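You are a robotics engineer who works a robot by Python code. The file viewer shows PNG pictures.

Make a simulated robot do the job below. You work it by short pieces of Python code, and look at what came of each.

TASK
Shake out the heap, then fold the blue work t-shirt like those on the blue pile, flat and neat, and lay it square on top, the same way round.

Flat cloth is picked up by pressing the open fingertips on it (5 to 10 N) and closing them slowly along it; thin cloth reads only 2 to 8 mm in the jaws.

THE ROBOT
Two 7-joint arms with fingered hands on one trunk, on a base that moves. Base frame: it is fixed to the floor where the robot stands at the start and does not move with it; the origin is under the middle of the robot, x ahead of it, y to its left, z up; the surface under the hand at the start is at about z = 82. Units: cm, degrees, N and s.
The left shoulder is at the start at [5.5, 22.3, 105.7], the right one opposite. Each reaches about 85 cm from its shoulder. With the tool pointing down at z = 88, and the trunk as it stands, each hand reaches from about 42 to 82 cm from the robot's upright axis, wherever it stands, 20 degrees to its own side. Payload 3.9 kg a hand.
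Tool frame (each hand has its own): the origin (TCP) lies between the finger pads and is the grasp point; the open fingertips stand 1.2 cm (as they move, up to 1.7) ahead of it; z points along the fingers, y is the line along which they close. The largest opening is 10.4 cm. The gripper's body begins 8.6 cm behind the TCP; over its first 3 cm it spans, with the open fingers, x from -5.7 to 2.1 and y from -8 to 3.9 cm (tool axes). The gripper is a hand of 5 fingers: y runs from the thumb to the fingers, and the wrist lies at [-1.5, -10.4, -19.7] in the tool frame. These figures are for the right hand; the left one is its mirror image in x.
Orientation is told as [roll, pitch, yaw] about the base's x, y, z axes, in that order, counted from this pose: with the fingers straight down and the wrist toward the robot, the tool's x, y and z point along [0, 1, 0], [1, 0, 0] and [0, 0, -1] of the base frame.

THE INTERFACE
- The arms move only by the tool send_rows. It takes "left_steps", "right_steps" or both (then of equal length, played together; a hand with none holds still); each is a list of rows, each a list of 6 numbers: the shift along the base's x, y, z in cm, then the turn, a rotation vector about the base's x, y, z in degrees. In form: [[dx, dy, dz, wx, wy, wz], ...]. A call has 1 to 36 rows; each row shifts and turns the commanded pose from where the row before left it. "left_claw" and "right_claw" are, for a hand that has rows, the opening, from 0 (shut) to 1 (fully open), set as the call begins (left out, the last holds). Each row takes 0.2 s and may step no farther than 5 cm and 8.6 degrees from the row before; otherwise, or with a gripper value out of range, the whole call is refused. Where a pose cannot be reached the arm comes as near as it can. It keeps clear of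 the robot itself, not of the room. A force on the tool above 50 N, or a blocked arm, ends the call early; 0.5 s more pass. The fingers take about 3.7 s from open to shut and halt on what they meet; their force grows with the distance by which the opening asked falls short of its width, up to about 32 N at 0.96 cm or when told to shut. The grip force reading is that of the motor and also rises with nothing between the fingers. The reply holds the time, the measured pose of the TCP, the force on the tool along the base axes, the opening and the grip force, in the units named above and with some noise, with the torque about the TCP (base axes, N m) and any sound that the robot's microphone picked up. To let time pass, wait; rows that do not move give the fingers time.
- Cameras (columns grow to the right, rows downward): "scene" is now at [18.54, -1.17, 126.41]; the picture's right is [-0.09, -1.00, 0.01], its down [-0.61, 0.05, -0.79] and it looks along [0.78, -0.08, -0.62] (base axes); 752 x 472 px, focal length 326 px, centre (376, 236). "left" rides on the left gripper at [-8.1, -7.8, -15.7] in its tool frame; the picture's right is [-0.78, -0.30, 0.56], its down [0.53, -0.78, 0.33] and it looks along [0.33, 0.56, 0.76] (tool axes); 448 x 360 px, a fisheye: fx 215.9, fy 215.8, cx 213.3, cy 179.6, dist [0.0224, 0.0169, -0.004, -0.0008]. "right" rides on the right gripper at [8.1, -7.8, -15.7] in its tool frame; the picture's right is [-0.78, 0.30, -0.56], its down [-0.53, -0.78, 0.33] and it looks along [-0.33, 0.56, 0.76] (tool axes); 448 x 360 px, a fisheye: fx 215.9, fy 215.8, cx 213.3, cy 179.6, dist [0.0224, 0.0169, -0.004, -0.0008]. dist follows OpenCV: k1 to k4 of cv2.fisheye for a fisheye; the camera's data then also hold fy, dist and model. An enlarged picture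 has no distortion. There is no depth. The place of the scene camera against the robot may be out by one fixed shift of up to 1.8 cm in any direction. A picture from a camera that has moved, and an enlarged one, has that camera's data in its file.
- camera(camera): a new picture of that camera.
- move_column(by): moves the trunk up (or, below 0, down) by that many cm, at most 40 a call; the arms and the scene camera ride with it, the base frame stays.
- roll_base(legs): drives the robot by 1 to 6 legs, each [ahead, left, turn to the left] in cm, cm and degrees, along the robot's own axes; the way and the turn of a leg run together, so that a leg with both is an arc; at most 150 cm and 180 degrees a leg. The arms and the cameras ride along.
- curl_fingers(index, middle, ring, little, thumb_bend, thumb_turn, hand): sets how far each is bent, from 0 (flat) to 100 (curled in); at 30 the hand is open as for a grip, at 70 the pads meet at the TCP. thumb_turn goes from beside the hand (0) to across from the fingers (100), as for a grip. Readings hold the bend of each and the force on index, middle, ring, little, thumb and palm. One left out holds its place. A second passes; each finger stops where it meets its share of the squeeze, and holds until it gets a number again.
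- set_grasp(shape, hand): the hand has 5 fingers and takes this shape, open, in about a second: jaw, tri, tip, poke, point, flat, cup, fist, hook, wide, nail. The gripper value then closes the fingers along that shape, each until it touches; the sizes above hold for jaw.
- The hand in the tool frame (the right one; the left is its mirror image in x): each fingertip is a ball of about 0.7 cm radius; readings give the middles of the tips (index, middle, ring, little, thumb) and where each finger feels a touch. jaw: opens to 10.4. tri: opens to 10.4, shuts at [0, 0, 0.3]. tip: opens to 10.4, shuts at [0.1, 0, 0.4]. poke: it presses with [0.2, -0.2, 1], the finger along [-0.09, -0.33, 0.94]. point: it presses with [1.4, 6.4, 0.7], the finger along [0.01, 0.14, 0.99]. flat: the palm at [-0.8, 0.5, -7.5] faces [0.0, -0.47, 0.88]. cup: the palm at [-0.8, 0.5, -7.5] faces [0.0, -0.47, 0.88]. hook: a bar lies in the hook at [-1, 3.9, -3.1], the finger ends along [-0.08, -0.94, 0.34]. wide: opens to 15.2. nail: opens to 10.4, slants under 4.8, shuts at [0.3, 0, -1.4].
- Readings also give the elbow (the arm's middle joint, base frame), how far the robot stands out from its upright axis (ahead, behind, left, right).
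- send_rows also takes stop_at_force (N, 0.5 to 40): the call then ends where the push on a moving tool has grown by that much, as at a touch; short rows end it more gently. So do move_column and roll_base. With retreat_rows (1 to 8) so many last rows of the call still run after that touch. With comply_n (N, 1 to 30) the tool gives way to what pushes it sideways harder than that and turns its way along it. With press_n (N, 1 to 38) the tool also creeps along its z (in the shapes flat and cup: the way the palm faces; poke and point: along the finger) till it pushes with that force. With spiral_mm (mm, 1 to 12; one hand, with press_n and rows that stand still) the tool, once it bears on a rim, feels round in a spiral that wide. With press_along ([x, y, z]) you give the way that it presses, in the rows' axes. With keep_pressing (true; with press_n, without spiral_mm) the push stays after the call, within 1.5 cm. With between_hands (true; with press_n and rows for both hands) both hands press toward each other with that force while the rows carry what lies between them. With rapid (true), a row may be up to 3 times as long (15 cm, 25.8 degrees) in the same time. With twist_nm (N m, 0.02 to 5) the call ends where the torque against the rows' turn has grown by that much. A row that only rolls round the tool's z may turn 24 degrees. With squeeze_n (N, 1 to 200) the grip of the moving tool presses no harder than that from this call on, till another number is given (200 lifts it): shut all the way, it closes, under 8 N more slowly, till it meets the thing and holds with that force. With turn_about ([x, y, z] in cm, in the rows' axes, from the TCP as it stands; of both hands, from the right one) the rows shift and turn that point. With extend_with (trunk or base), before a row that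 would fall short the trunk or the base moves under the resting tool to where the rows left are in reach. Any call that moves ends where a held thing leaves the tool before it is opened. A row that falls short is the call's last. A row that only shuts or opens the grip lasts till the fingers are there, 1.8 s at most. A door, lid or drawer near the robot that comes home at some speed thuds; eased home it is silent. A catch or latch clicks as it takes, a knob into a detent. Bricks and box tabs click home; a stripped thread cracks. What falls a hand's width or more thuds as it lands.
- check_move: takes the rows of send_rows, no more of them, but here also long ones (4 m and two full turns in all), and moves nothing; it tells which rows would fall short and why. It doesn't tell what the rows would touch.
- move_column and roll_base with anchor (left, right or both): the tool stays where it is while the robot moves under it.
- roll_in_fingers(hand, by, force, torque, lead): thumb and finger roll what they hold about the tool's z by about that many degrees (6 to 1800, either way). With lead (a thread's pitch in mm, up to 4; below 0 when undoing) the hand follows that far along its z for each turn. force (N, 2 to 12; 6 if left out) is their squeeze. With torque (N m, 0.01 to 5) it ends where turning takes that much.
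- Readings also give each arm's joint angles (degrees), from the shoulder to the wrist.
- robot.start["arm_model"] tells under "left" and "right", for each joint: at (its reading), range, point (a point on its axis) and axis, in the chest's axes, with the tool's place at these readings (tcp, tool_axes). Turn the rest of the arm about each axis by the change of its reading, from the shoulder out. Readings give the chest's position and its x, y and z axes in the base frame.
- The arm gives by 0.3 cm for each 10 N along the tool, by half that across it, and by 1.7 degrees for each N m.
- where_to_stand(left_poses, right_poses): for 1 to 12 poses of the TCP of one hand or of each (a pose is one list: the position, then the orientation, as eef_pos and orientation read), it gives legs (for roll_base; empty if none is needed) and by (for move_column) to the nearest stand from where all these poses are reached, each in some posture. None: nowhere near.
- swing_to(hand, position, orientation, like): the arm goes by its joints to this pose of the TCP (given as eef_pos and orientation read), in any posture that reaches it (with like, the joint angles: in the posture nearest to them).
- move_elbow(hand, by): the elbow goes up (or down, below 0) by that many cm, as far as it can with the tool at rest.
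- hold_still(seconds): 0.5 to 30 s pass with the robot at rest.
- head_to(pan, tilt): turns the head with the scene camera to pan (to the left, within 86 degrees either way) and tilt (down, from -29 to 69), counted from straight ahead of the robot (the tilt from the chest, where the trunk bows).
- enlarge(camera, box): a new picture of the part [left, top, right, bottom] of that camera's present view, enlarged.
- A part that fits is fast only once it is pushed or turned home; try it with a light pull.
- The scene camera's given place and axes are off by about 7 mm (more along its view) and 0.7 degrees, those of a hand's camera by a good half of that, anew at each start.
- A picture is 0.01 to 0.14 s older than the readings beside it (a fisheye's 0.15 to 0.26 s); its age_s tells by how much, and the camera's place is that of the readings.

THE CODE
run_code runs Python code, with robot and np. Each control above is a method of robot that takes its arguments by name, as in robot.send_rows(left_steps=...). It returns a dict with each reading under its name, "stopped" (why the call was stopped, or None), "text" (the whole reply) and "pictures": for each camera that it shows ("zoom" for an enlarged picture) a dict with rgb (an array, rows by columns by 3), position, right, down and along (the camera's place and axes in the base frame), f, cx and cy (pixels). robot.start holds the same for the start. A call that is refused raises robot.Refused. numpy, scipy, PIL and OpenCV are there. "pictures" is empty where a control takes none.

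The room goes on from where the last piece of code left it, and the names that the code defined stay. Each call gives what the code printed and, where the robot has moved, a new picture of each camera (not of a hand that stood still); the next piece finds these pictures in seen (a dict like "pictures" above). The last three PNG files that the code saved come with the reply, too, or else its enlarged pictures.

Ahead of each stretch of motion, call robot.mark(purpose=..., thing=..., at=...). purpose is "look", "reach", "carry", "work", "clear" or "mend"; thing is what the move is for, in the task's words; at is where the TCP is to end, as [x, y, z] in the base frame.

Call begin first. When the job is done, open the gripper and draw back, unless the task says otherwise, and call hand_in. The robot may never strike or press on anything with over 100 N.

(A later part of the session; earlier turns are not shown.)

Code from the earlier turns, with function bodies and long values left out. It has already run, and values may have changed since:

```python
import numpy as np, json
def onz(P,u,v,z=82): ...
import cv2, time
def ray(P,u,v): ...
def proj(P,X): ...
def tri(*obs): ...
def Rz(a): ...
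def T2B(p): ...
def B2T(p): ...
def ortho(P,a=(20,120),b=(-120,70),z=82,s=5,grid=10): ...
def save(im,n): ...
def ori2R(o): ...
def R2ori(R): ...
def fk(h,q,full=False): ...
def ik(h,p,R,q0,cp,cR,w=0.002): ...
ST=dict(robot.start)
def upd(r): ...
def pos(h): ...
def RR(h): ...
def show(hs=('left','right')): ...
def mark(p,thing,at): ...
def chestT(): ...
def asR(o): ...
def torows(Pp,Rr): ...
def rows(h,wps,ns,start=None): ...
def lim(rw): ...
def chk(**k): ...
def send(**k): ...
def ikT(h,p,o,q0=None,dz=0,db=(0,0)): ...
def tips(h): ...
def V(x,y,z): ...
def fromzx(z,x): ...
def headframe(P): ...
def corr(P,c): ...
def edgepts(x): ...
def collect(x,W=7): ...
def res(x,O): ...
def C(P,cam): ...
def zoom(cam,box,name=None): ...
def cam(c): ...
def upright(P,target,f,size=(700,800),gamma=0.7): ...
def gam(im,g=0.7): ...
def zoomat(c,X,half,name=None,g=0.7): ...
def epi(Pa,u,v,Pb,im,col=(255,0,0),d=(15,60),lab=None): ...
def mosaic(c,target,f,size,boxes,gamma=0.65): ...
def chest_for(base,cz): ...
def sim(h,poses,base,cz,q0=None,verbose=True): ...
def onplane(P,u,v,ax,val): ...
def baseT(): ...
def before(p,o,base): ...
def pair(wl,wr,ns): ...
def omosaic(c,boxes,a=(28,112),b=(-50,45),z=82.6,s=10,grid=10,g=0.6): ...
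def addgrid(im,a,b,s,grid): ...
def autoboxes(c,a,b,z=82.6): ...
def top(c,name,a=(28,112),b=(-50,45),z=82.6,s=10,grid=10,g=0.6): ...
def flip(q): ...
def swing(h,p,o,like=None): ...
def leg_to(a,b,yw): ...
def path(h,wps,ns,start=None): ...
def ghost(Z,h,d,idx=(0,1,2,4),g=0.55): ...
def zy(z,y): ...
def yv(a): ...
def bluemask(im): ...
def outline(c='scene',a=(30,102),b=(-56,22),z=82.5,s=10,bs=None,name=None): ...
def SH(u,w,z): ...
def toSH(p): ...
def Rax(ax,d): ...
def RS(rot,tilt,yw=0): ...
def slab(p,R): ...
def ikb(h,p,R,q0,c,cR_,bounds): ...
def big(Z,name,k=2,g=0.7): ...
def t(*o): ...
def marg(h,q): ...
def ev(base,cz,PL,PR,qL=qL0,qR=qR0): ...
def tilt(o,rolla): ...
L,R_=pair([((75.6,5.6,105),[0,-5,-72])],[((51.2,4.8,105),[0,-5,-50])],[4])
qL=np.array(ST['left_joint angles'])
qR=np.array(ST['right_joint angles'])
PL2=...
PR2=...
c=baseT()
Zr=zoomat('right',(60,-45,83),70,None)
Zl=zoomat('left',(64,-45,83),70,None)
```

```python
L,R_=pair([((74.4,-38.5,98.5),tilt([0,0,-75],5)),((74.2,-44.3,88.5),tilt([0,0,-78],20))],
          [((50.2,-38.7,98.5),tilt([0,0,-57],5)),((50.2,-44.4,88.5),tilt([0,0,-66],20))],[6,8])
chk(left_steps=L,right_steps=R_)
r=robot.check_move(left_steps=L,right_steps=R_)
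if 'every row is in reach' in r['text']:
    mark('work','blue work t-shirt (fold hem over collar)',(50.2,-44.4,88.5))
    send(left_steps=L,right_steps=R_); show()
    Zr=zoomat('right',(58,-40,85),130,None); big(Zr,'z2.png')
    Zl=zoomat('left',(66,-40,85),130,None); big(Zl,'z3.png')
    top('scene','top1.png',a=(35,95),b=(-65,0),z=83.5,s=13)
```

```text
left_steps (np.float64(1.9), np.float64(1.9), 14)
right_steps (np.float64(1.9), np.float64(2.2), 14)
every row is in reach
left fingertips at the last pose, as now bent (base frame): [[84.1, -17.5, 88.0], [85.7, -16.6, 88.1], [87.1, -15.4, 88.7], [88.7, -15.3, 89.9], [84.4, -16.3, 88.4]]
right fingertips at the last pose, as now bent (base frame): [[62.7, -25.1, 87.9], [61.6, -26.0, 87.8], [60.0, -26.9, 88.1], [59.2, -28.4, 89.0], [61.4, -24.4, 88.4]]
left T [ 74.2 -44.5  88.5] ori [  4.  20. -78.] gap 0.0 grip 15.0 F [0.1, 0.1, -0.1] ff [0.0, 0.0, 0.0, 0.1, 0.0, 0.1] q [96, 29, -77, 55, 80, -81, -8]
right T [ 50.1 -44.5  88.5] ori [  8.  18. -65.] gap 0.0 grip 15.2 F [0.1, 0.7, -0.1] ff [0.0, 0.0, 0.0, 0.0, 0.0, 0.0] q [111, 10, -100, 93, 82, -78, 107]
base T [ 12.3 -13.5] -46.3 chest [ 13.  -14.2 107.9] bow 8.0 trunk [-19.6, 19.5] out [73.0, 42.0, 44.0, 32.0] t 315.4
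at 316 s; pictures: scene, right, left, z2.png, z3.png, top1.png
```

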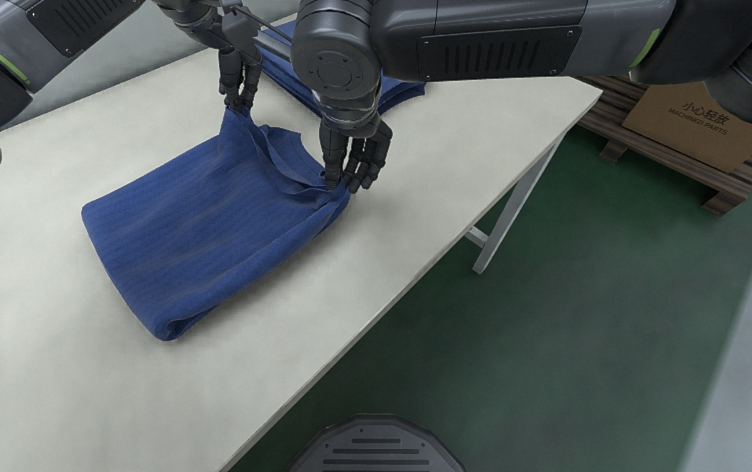

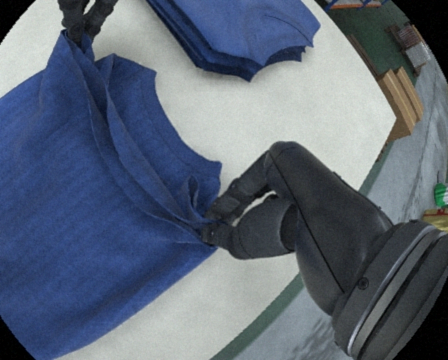

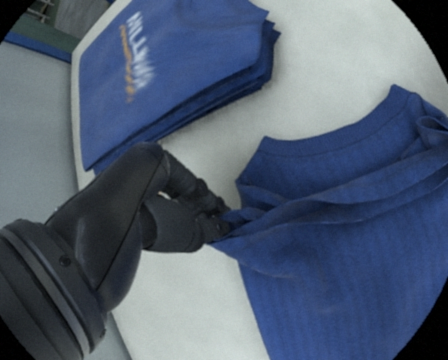

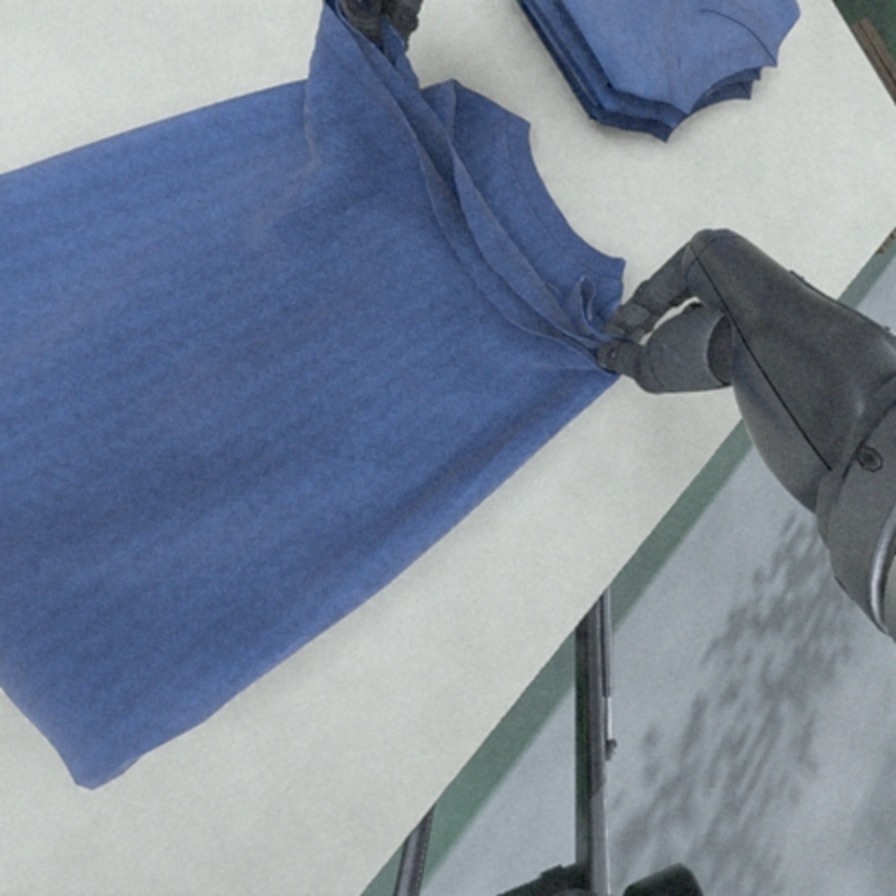

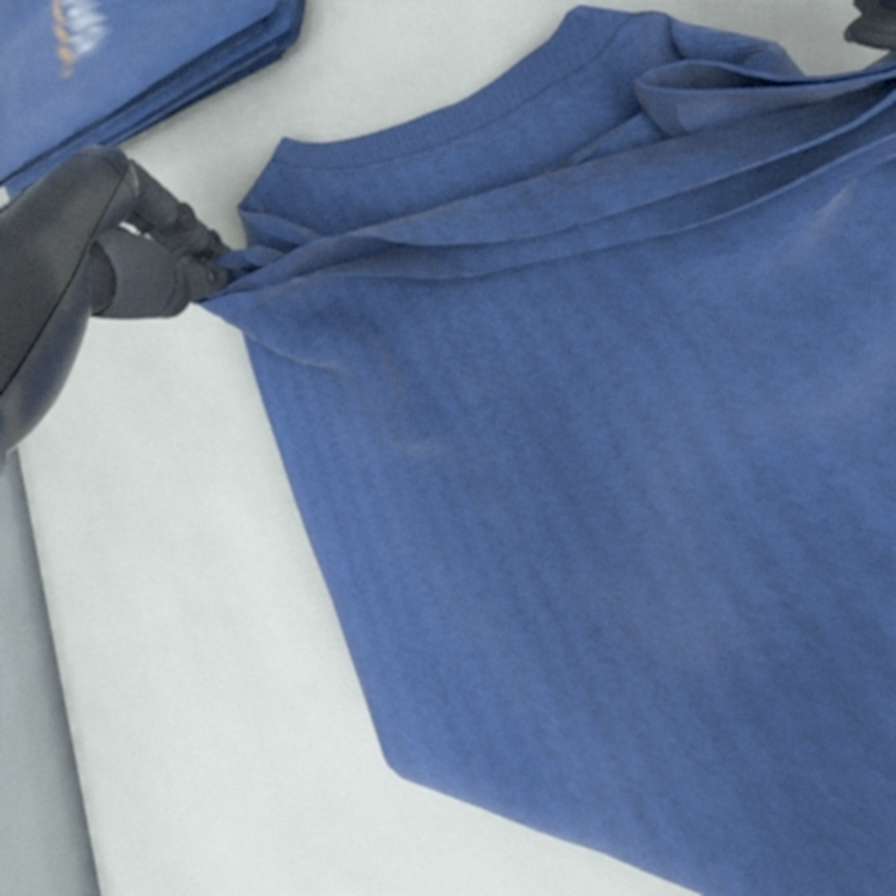

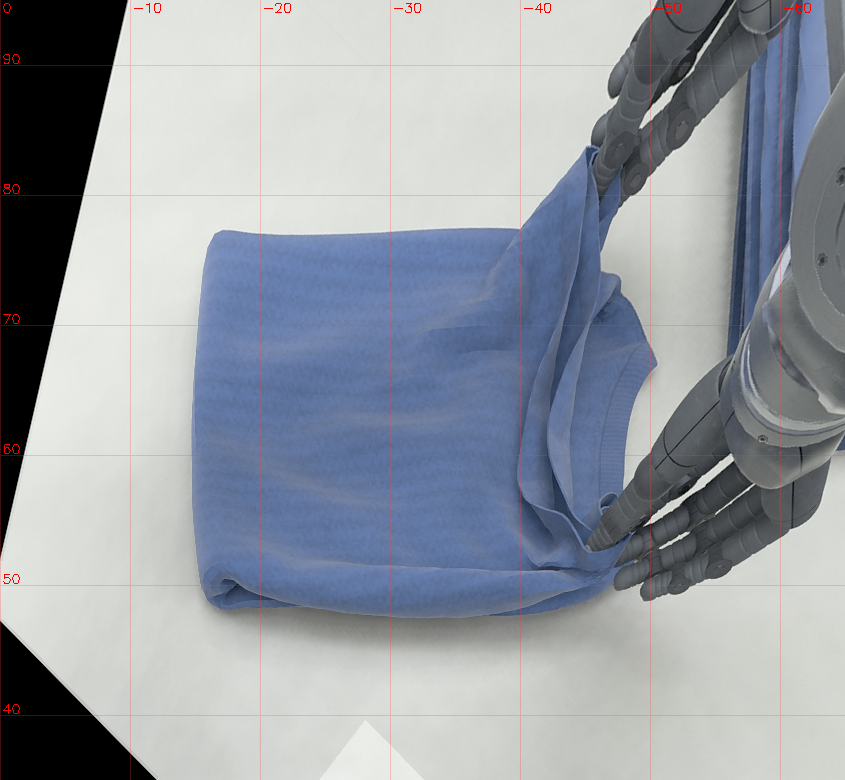

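```python
Zr=zoomat('right',(54,-44,86),50,None); big(Zr,'z2.png')
Zl=zoomat('left',(71,-44,86),60,None); big(Zl,'z3.png')
Zs=zoomat('scene',(60,-44,86),55,'z1.png')
```

```text
at 316 s; pictures: z2.png, z3.png, z1.png
```

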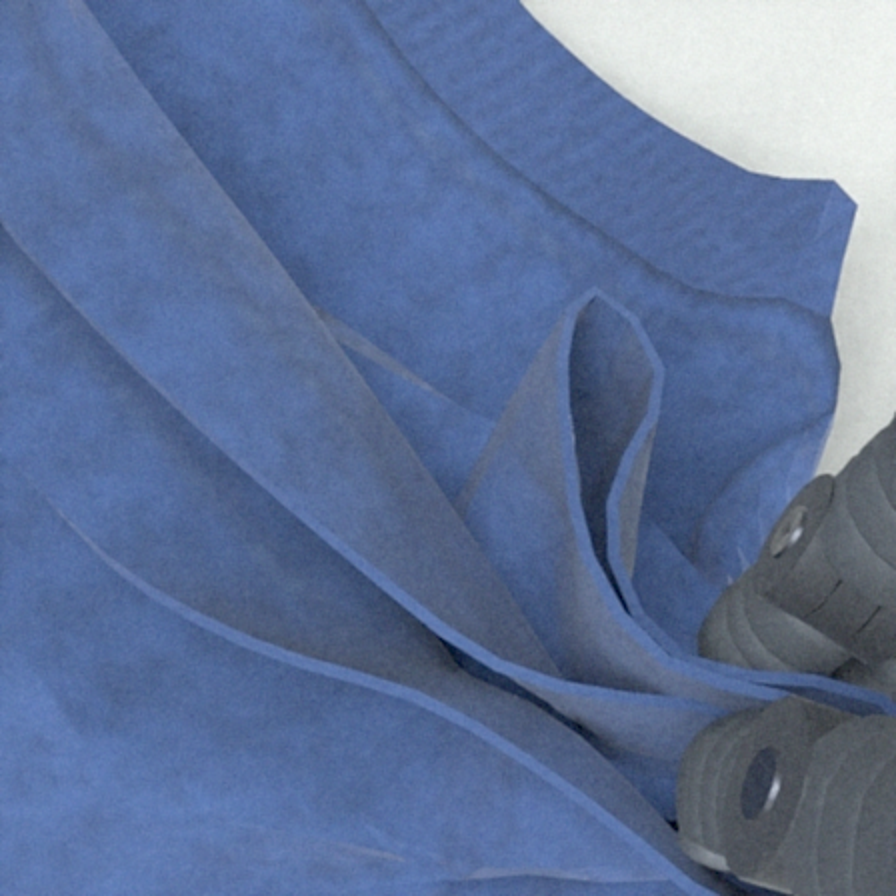

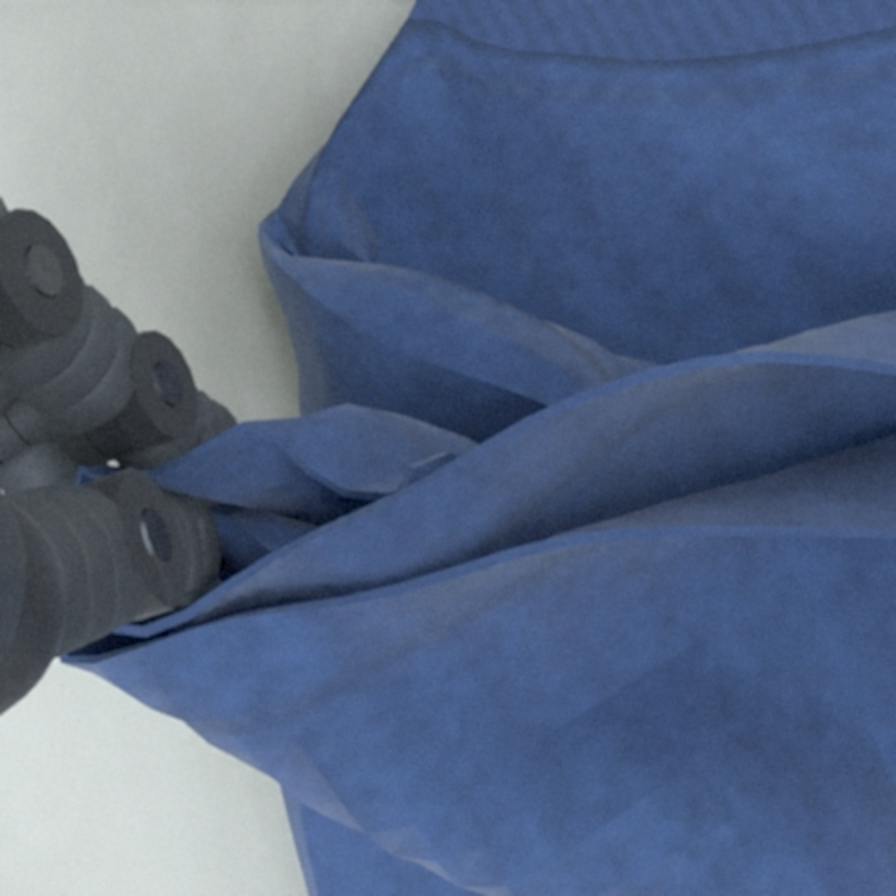

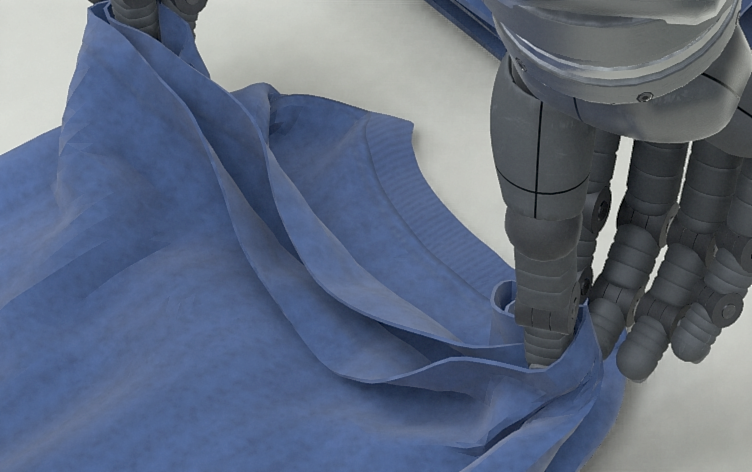

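```python
L,R_=pair([((73.8,-46.6,85.3),tilt([0,0,-80],29))],[((50.3,-46.6,85.3),tilt([0,0,-72],29))],[6])
r=robot.check_move(left_steps=L,right_steps=R_); print(r['text'])
if 'every row is in reach' in r['text']:
    mark('work','blue work t-shirt (fold hem over collar)',(50.3,-46.6,85.3))
    send(left_steps=L,right_steps=R_); show()
    Zr=zoomat('right',(56,-44,85),75,None); big(Zr,'z2.png')
    Zl=zoomat('left',(69,-44,85),75,None); big(Zl,'z3.png')
    Zs=zoomat('scene',(60,-40,85),70,'z1.png')
```

```text
every row is in reach
left fingertips at the last pose, as now bent (base frame): [[84.4, -19.6, 84.7], [86.0, -18.7, 84.9], [87.5, -17.6, 85.5], [89.1, -17.7, 86.6], [84.8, -18.5, 85.3]]
right fingertips at the last pose, as now bent (base frame): [[63.5, -27.0, 84.7], [62.3, -27.8, 84.5], [60.7, -28.6, 84.9], [59.8, -30.1, 85.6], [62.3, -26.2, 85.4]]
left T [ 73.8 -46.6  85.4] ori [  6.  29. -78.] gap 0.0 grip 14.4 F [0.0, 0.4, 0.1] ff [0.0, 0.0, 0.0, 0.0, 0.0, 0.0] q [96, 14, -80, 33, 78, -84, -17]
right T [ 50.3 -46.6  85.3] ori [ 10.  27. -70.] gap 0.0 grip 15.6 F [-0.1, 0.6, 0.1] ff [0.0, 0.0, 0.0, 0.1, 0.1, 0.1] q [105, 13, -100, 87, 86, -76, 104]
base T [ 12.3 -13.5] -46.3 chest [ 12.9 -14.2 107.9] bow 8.0 trunk [-19.6, 19.5] out [75.0, 42.0, 35.0, 34.0] t 318.1
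at 319 s; pictures: scene, right, left, z2.png, z3.png, z1.png
```

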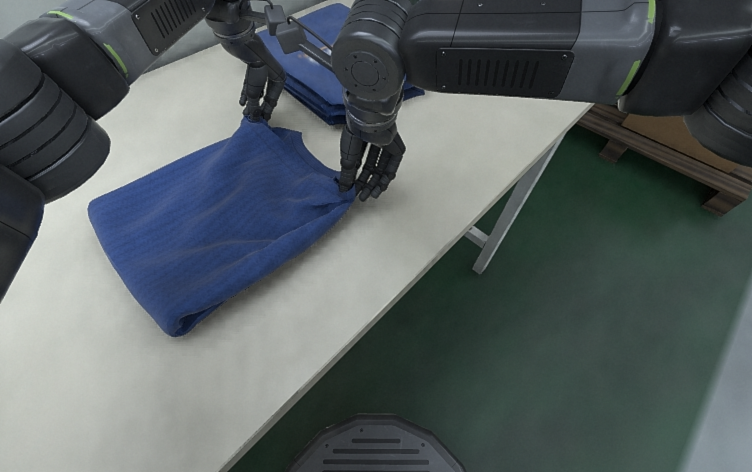

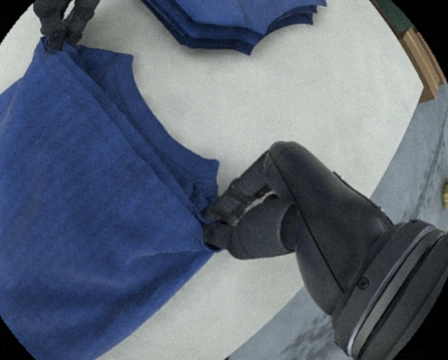

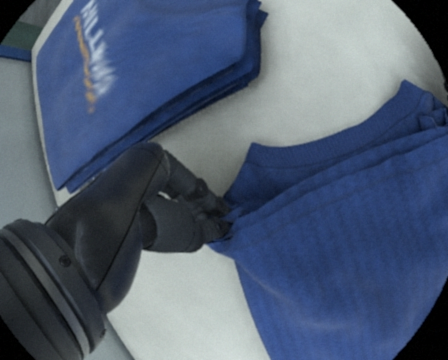

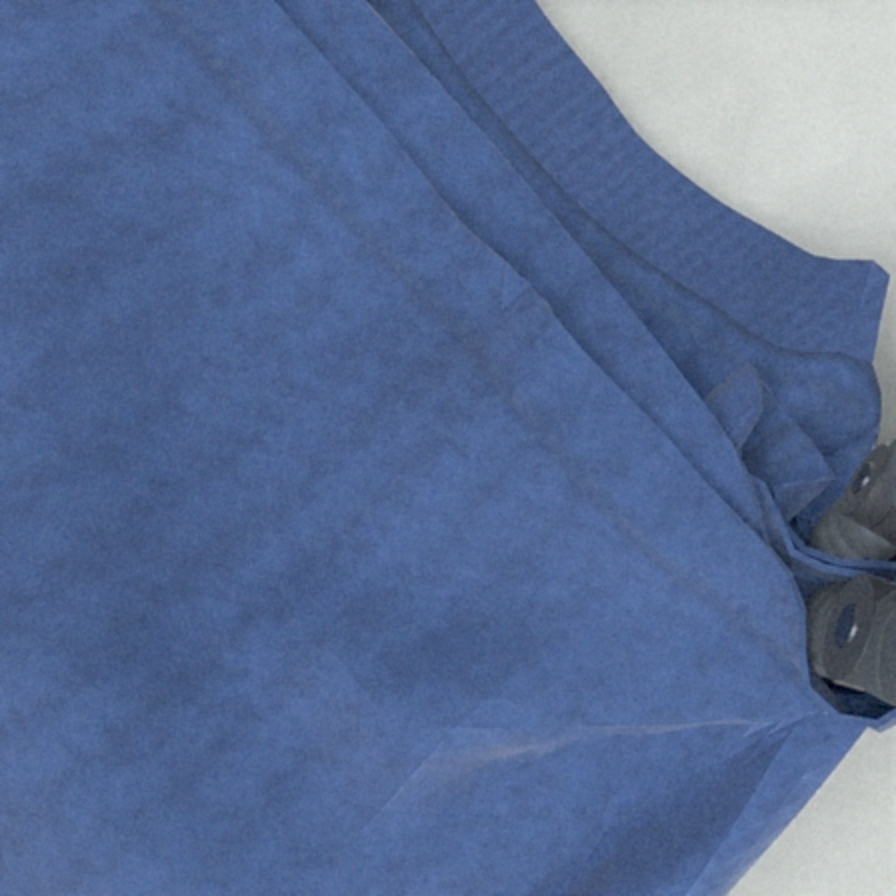

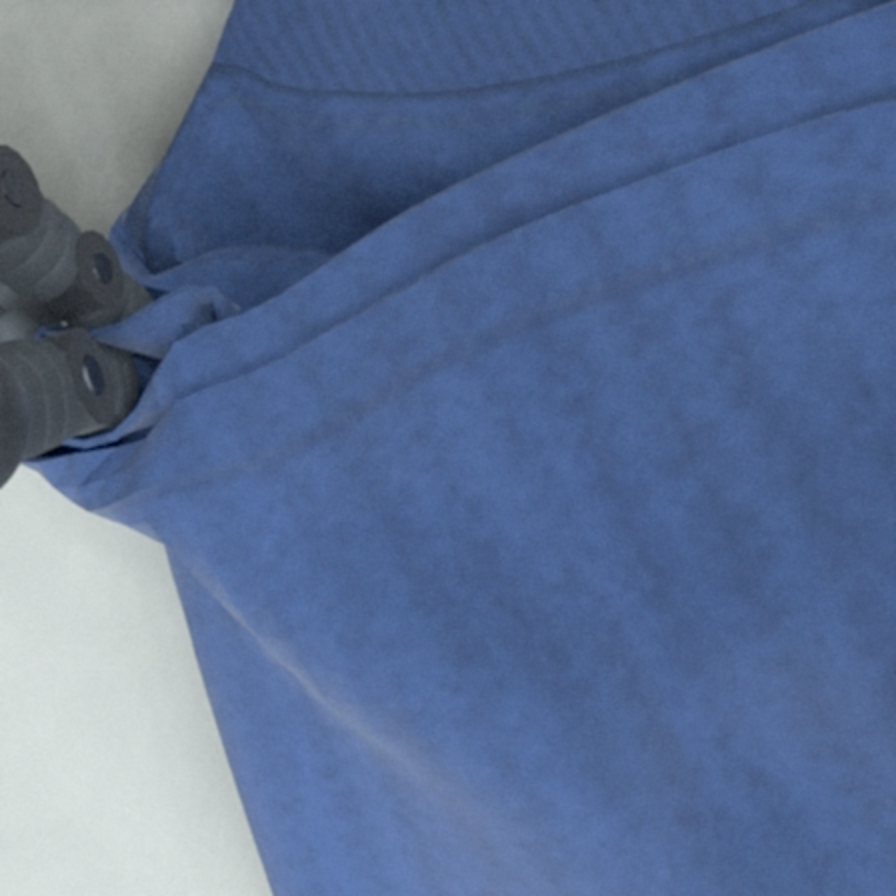

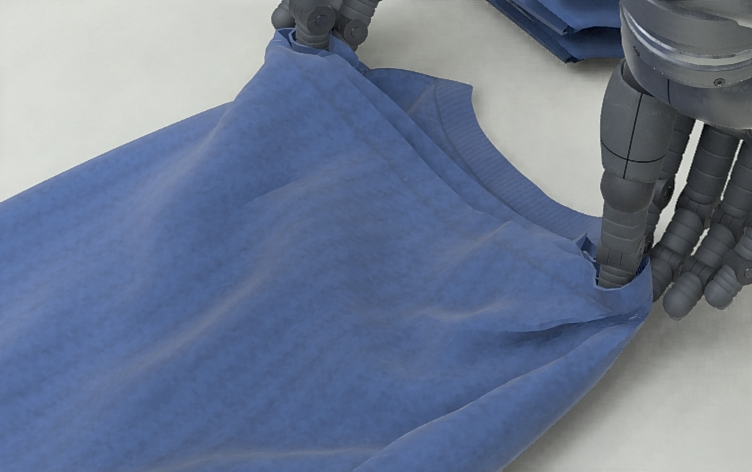

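```python
top('scene','top1.png',a=(40,85),b=(-60,-5),z=83.5,s=16,grid=5)
top('right','top2.png',a=(40,85),b=(-60,-5),z=83.5,s=16,grid=5)
top('left','top3.png',a=(40,85),b=(-60,-5),z=83.5,s=16,grid=5)
```

```text
at 319 s; pictures: top1.png, top2.png, top3.png
```

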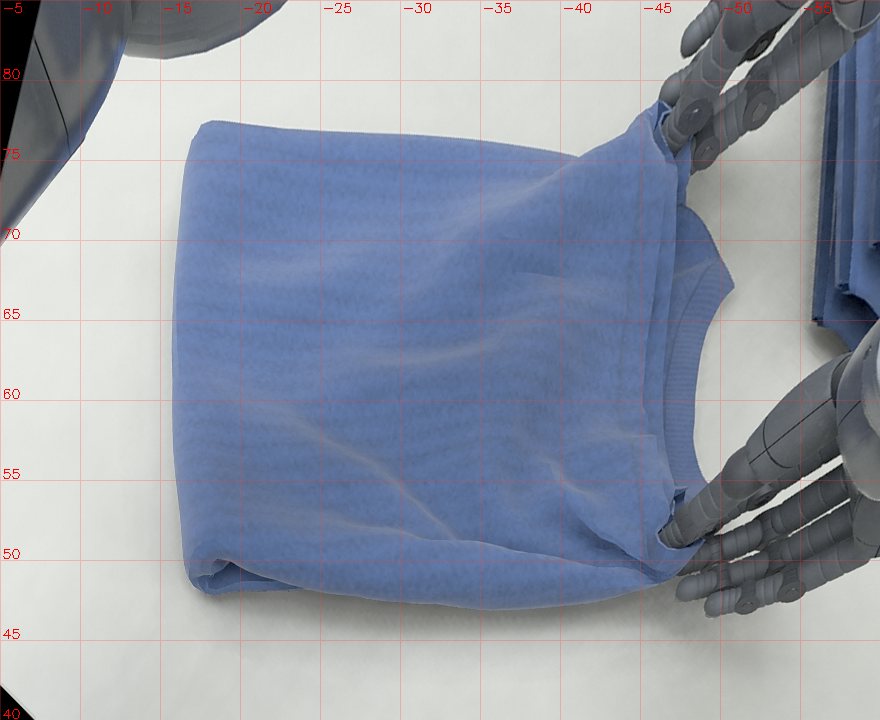

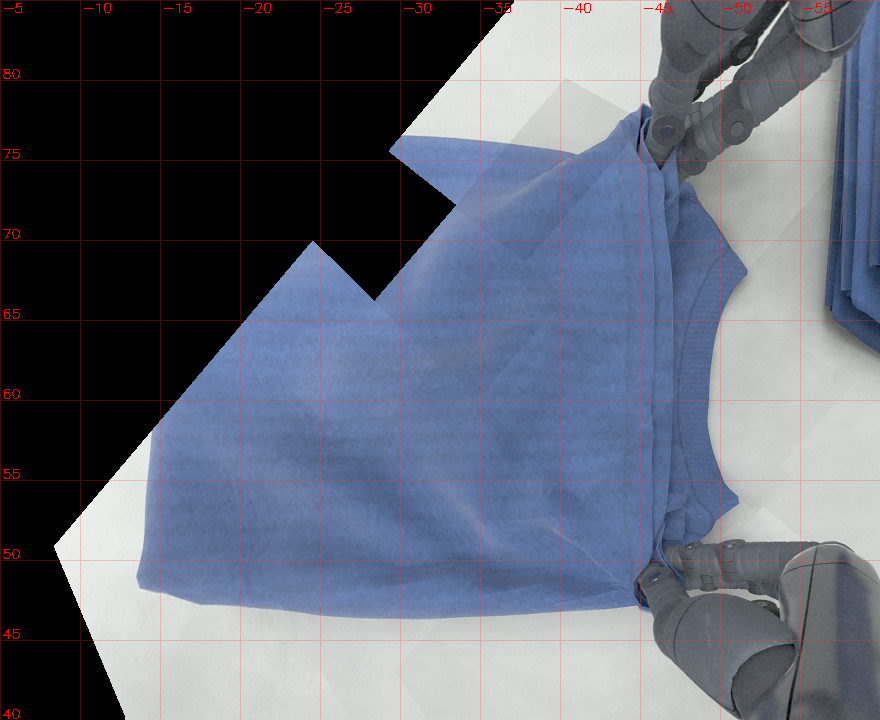

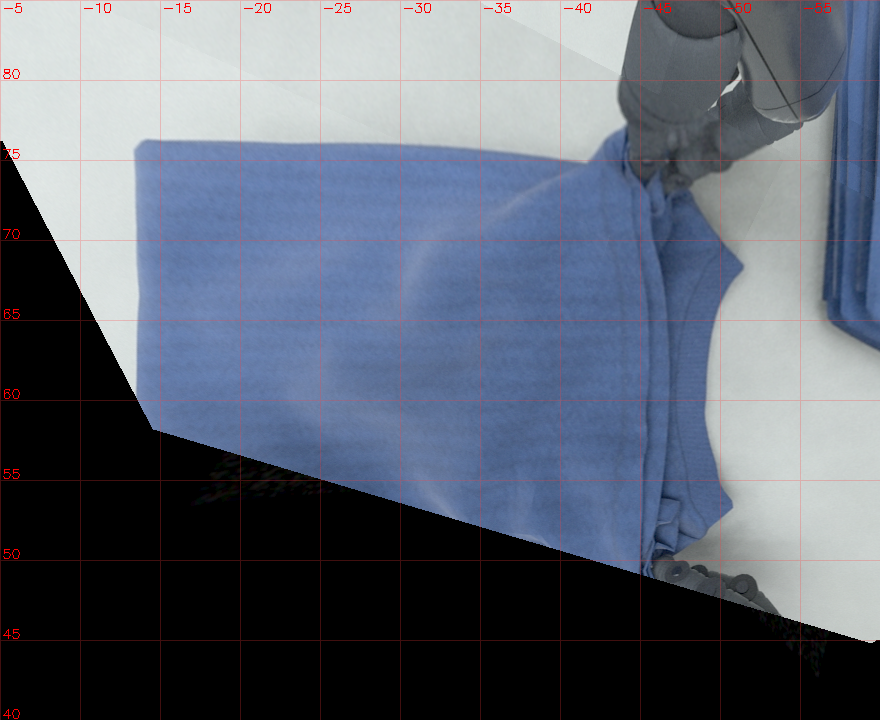

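```python
mark('clear','blue work t-shirt (hem corners)',(50.8,-49.5,90))
pl1=pos('left'); pr1=pos('right')
L,R_=pair([(pl1+[0.1,-0.7,-0.2],None)],[(pr1+[0.2,-0.7,-0.2],None)],[4])
send(left_steps=L,right_steps=R_,left_claw=0.16,right_claw=0.16)
L,R_=pair([(pl1+[0,-2.2,2],tilt([0,0,-80],24)),(pl1+[-0.6,-2.4,5.2],tilt([0,0,-80],10))],[(pr1+[0.2,-2.2,2],tilt([0,0,-72],24)),(pr1+[0.8,-2.4,5.2],tilt([0,0,-76],10))],[3,4])
r=robot.check_move(left_steps=L,right_steps=R_); print(r['text'][:200])
send(left_steps=L,right_steps=R_); show()
Zr=zoomat('right',(53,-46,84),70,None); big(Zr,'z2.png')
Zl=zoomat('left',(72,-46,84),70,None); big(Zl,'z3.png')
top('scene','top1.png',a=(40,85),b=(-60,-5),z=83.5,s=16,grid=5)
```

```text
every row is in reach
left fingertips at the last pose, as now bent (base frame): [[85.4, -23.0, 89.8], [86.9, -22.2, 89.9], [88.5, -21.5, 90.3], [89.9, -21.2, 91.5], [84.4, -20.0, 90.5]]
right finger
STOPPED: stopped in row 4 (right hand): the held thing left the tool; the commanded pose is now the measured one
left T [ 73.7 -48.7  87.4] ori [  5.  23. -79.] gap 1.7 grip 0.1 F [0.2, 0.3, 0.2] ff [0.0, 0.1, 0.1, 0.0, 0.1, 0.1] q [97, 14, -77, 32, 79, -81, -17]
right T [ 50.4 -48.8  87.3] ori [  8.  23. -70.] gap 1.59 grip 0.0 F [0.0, 0.6, -0.3] ff [0.0, 0.1, 0.1, 0.1, 0.1, 0.0] q [108, 13, -101, 86, 85, -78, 102]
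base T [ 12.3 -13.5] -46.3 chest [ 12.9 -14.2 108. ] bow 7.9 trunk [-19.7, 19.4] out [76.0, 42.0, 35.0, 34.0] t 321.4
at 321 s; pictures: scene, right, left, z2.png, z3.png, top1.png
```

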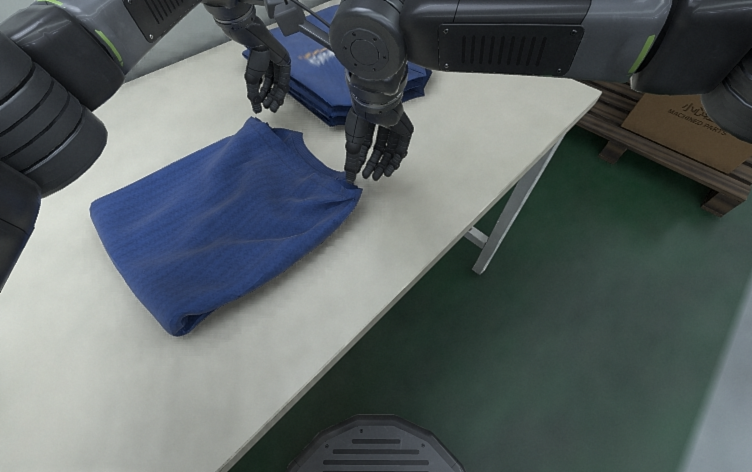

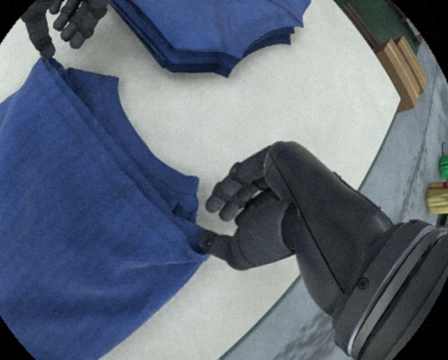

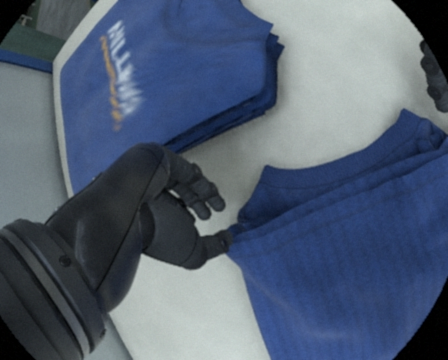

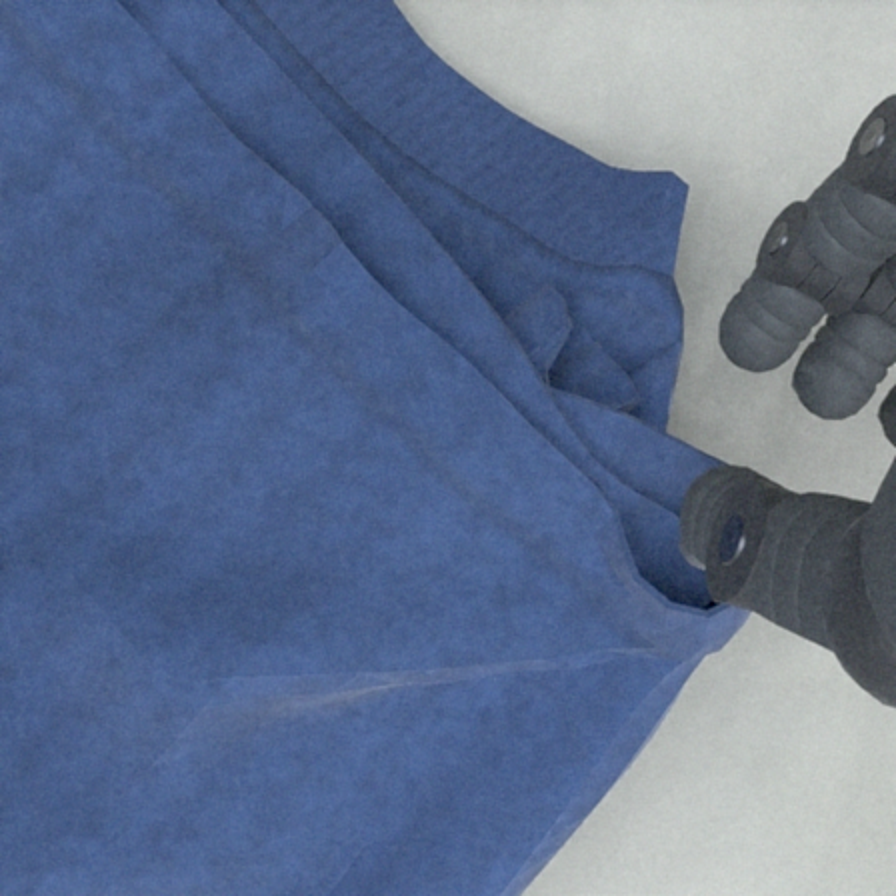

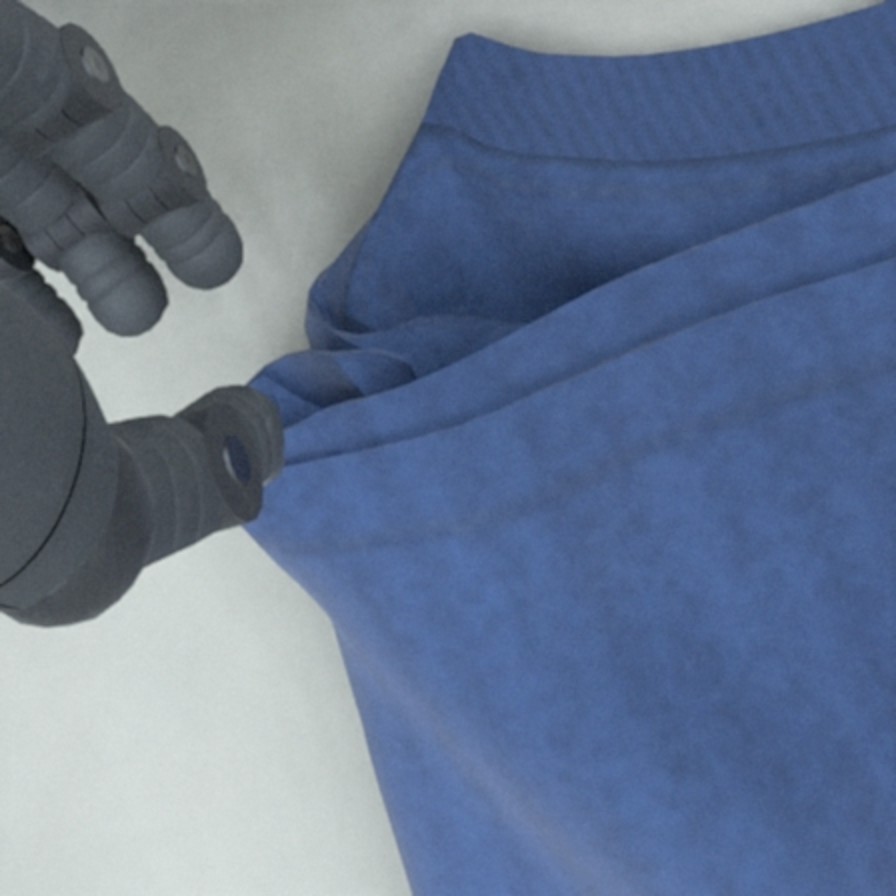

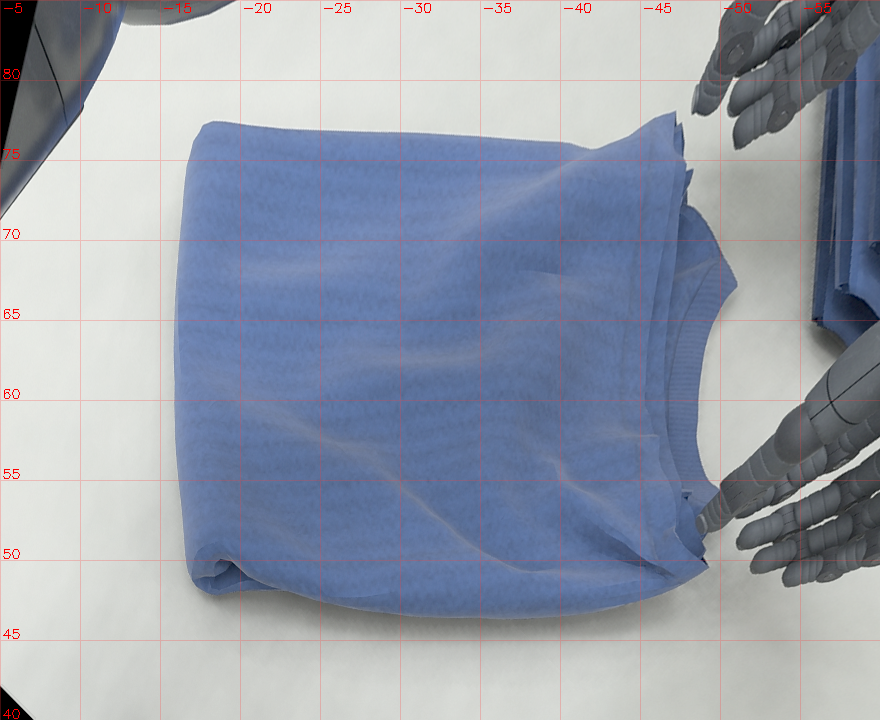

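```python
Zr1=zoomat('right',(52.5,-48,83.5),34,None); Zl1=zoomat('left',(52.5,-48,83.5),24,None)
Zr2=zoomat('right',(71,-48,83.5),32,None); Zl2=zoomat('left',(71,-48,83.5),42,None)
def im2(Z,k=1.6,g=0.6):
    im=np.array(gam(Z['rgb'],g)); return cv2.resize(im,(720,720),interpolation=cv2.INTER_CUBIC)
print(Zr1['rgb'].shape,Zl1['rgb'].shape,Zr2['rgb'].shape,Zl2['rgb'].shape)
save(np.hstack([im2(Zr1),im2(Zl1)]),'z1.png'); save(np.hstack([im2(Zr2),im2(Zl2)]),'z2.png')
Zs=zoomat('scene',(60,-47,84),55,'z3.png')
```

```text
(448, 448, 3) (448, 448, 3) (448, 448, 3) (448, 448, 3)
at 321 s; pictures: z1.png, z2.png, z3.png
```

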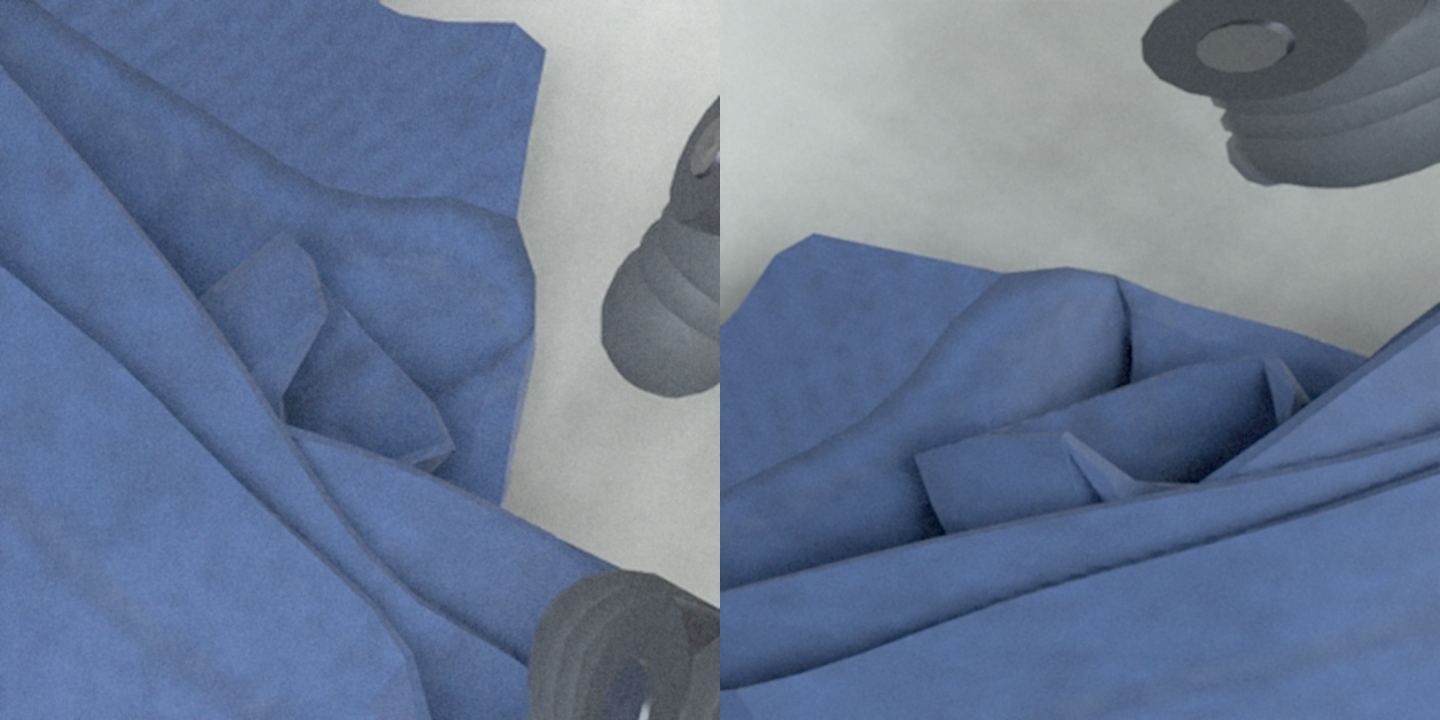

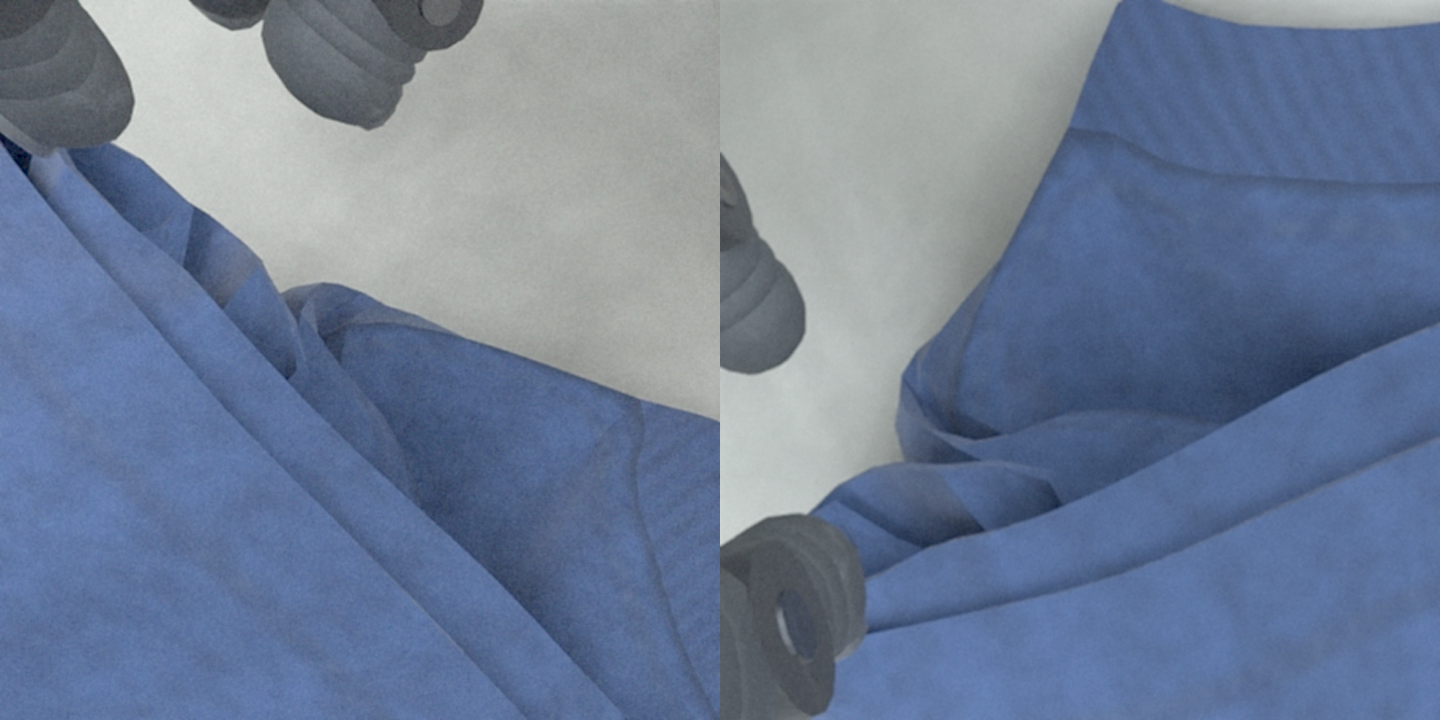

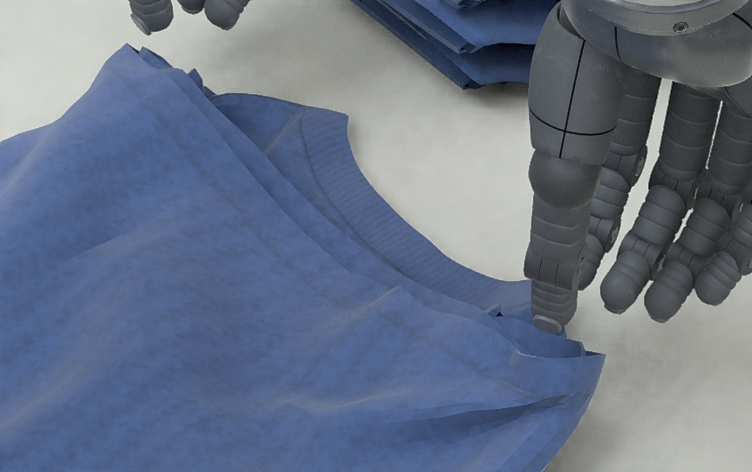

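```python
k=448/720
def t2(Za,ua,Zb,ub,n=''):
    X,e=tri((Za,ua[0]*k,ua[1]*k),(Zb,(ub[0]-720)*k,ub[1]*k)); print(n,B2T(X).round(1),e)
t2(Zr1,(545,50),Zl1,(815,235),'near neck pt')
t2(Zr1,(517,218),Zl1,(1000,273),'near rib end')
t2(Zr1,(533,337),Zl1,(1115,277),'near crease')
t2(Zr1,(453,447),Zl1,(1275,357),'near flap pt')
t2(Zr1,(283,233),Zl1,(917,455),'near flap2')
t2(Zr2,(642,402),Zl2,(1070,128),'far rib end')
t2(Zr2,(322,284),Zl2,(903,375),'far sh corner')
t2(Zr2,(345,325),Zl2,(950,410),'far sh crease')
t2(Zr2,(292,378),Zl2,(1060,505),'far hemflap')
for nm,Z,pts,z in (('near hem front',Zr1,[(90,345),(250,500),(410,655)],84.3),('near hem back',Zr1,[(100,190),(290,430),(420,600)],84.3),('near hem flap',Zr1,[(500,508),(610,570)],84.3),('near sh edge',Zr1,[(520,420),(505,500)],82.8)):
    print(nm,[B2T(onz(Z,u*k,v*k,z))[:2].round(1).tolist() for u,v in pts])
for nm,Z,pts,z in (('far hem front',Zl2,[(870,630),(1100,580),(1400,450)],84.7),('far hem back',Zl2,[(870,577),(1060,507),(1400,340)],84.7),('far sh edge',Zl2,[(1000,260),(1040,185),(1125,0)],83)):
    print(nm,[B2T(onz(Z,(u-720)*k,v*k,z))[:2].round(1).tolist() for u,v in pts])
```

```text
near neck pt [ 53.7 -51.1  84.1] [0.12, 0.12]
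near rib end [ 52.7 -49.7  84.4] [0.11, 0.11]
near crease [ 51.6 -49.1  83.9] [0.09, 0.09]
near flap pt [ 51.6 -47.6  85. ] [0.12, 0.12]
near flap2 [ 54.2 -47.9  84.4] [0.11, 0.11]
far rib end [ 69.7 -50.6  83.5] [0.16, 0.16]
far sh corner [ 72.9 -48.3  84. ] [0.09, 0.09]
far sh crease [ 72.4 -47.9  84.1] [0.16, 0.16]
far hemflap [ 70.8 -46.7  85.8] [0.22, 0.22]
near hem front [[54.6, -46.0], [52.4, -46.1], [50.2, -46.2]]
near hem back [[55.6, -47.0], [52.7, -46.8], [50.5, -46.6]]
near hem flap [[50.6, -47.7], [49.4, -48.1]]
near sh edge [[50.8, -48.6], [50.3, -47.9]]
far hem front [[74.3, -45.5], [71.2, -45.3], [67.5, -45.8]]
far hem back [[74.1, -46.2], [71.4, -46.3], [67.0, -46.9]]
far sh edge [[71.4, -49.3], [70.5, -50.0], [68.6, -51.7]]
at 321 s; pictures: none, as the robot has not moved
```

```python
def endR(yaw,out,pit):
    y=np.array(yv(yaw)); x=np.array([-y[1],y[0],0]); z=np.array([0,0,-1.])+np.tan(np.radians(out))*x-np.tan(np.radians(pit))*y
    return zy(z,y)
RLe=endR(-86,-6,3); RRe=endR(-84,6,3)
print(R2ori(RLe),R2ori(RRe),RLe[:,2].round(2),RRe[:,2].round(2))
eL=np.array([71.5,-47.2,83.9]); eR=np.array([51.7,-47.8,83.9])
L,R_=pair([(eL+[0,0,4.6],RLe),(eL,RLe)],[(eR+[0,0,4.6],RRe),(eR,RRe)],[10,5])
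chk(left_steps=L,right_steps=R_)
for h,p,R,s in (('left',eL,RLe,-1),('right',eR,RRe,1)): print(h,'cam',(p+R@[s*8.1,-7.8,-15.7]).round(1))
sim('left',[(eL,RLe),(eL+[0,3.7,0],RLe)],baseT(),108); sim('right',[(eR,RRe),(eR+[0,3.7,0],RRe)],baseT(),108);
```

```text
[ -6.01   2.97 -86.31] [  6.01   2.97 -83.69] [-0.11  0.04 -0.99] [ 0.1   0.06 -0.99]
left_steps (np.float64(1.3), np.float64(2.3), 15)
right_steps (np.float64(1.3), np.float64(2.4), 15)
every row is in reach
left fingertips at the last pose, as now bent (base frame): [[83.2, -22.0, 83.5], [84.7, -21.3, 83.3], [86.3, -20.7, 83.5], [87.8, -20.4, 84.5], [82.5, -18.8, 83.7]]
right fingertips at the last pose, as now bent (base frame): [[66.0, -28.7, 83.4], [64.4, -29.4, 83.3], [63.0, -30.3, 83.5], [61.6, -31.2, 84.5], [64.1, -26.2, 83.6]]
left cam [ 64.7 -40.7 100.7]
right cam [ 57.3 -40.2 100.7]
  left [ 72. -47.  84.] [ 83.  35. -67.  65.  87. -65. -14.] 0.0 elbow [ 63.  -9. 101.]
  left [ 72. -44.  84.] [ 81.  42. -67.  73.  87. -65. -13.] 0.0 elbow [ 64.  -6. 101.]
  right [ 52. -48.  84.] [ 109.    1. -109.   89.   71.  -87.  130.] 0.0 elbow [ 23. -55. 113.]
  right [ 52. -44.  84.] [ 109.   -3. -108.   90.   72.  -90.  134.] 0.0 elbow [ 25. -53. 113.]
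at 321 s; pictures: scene
```

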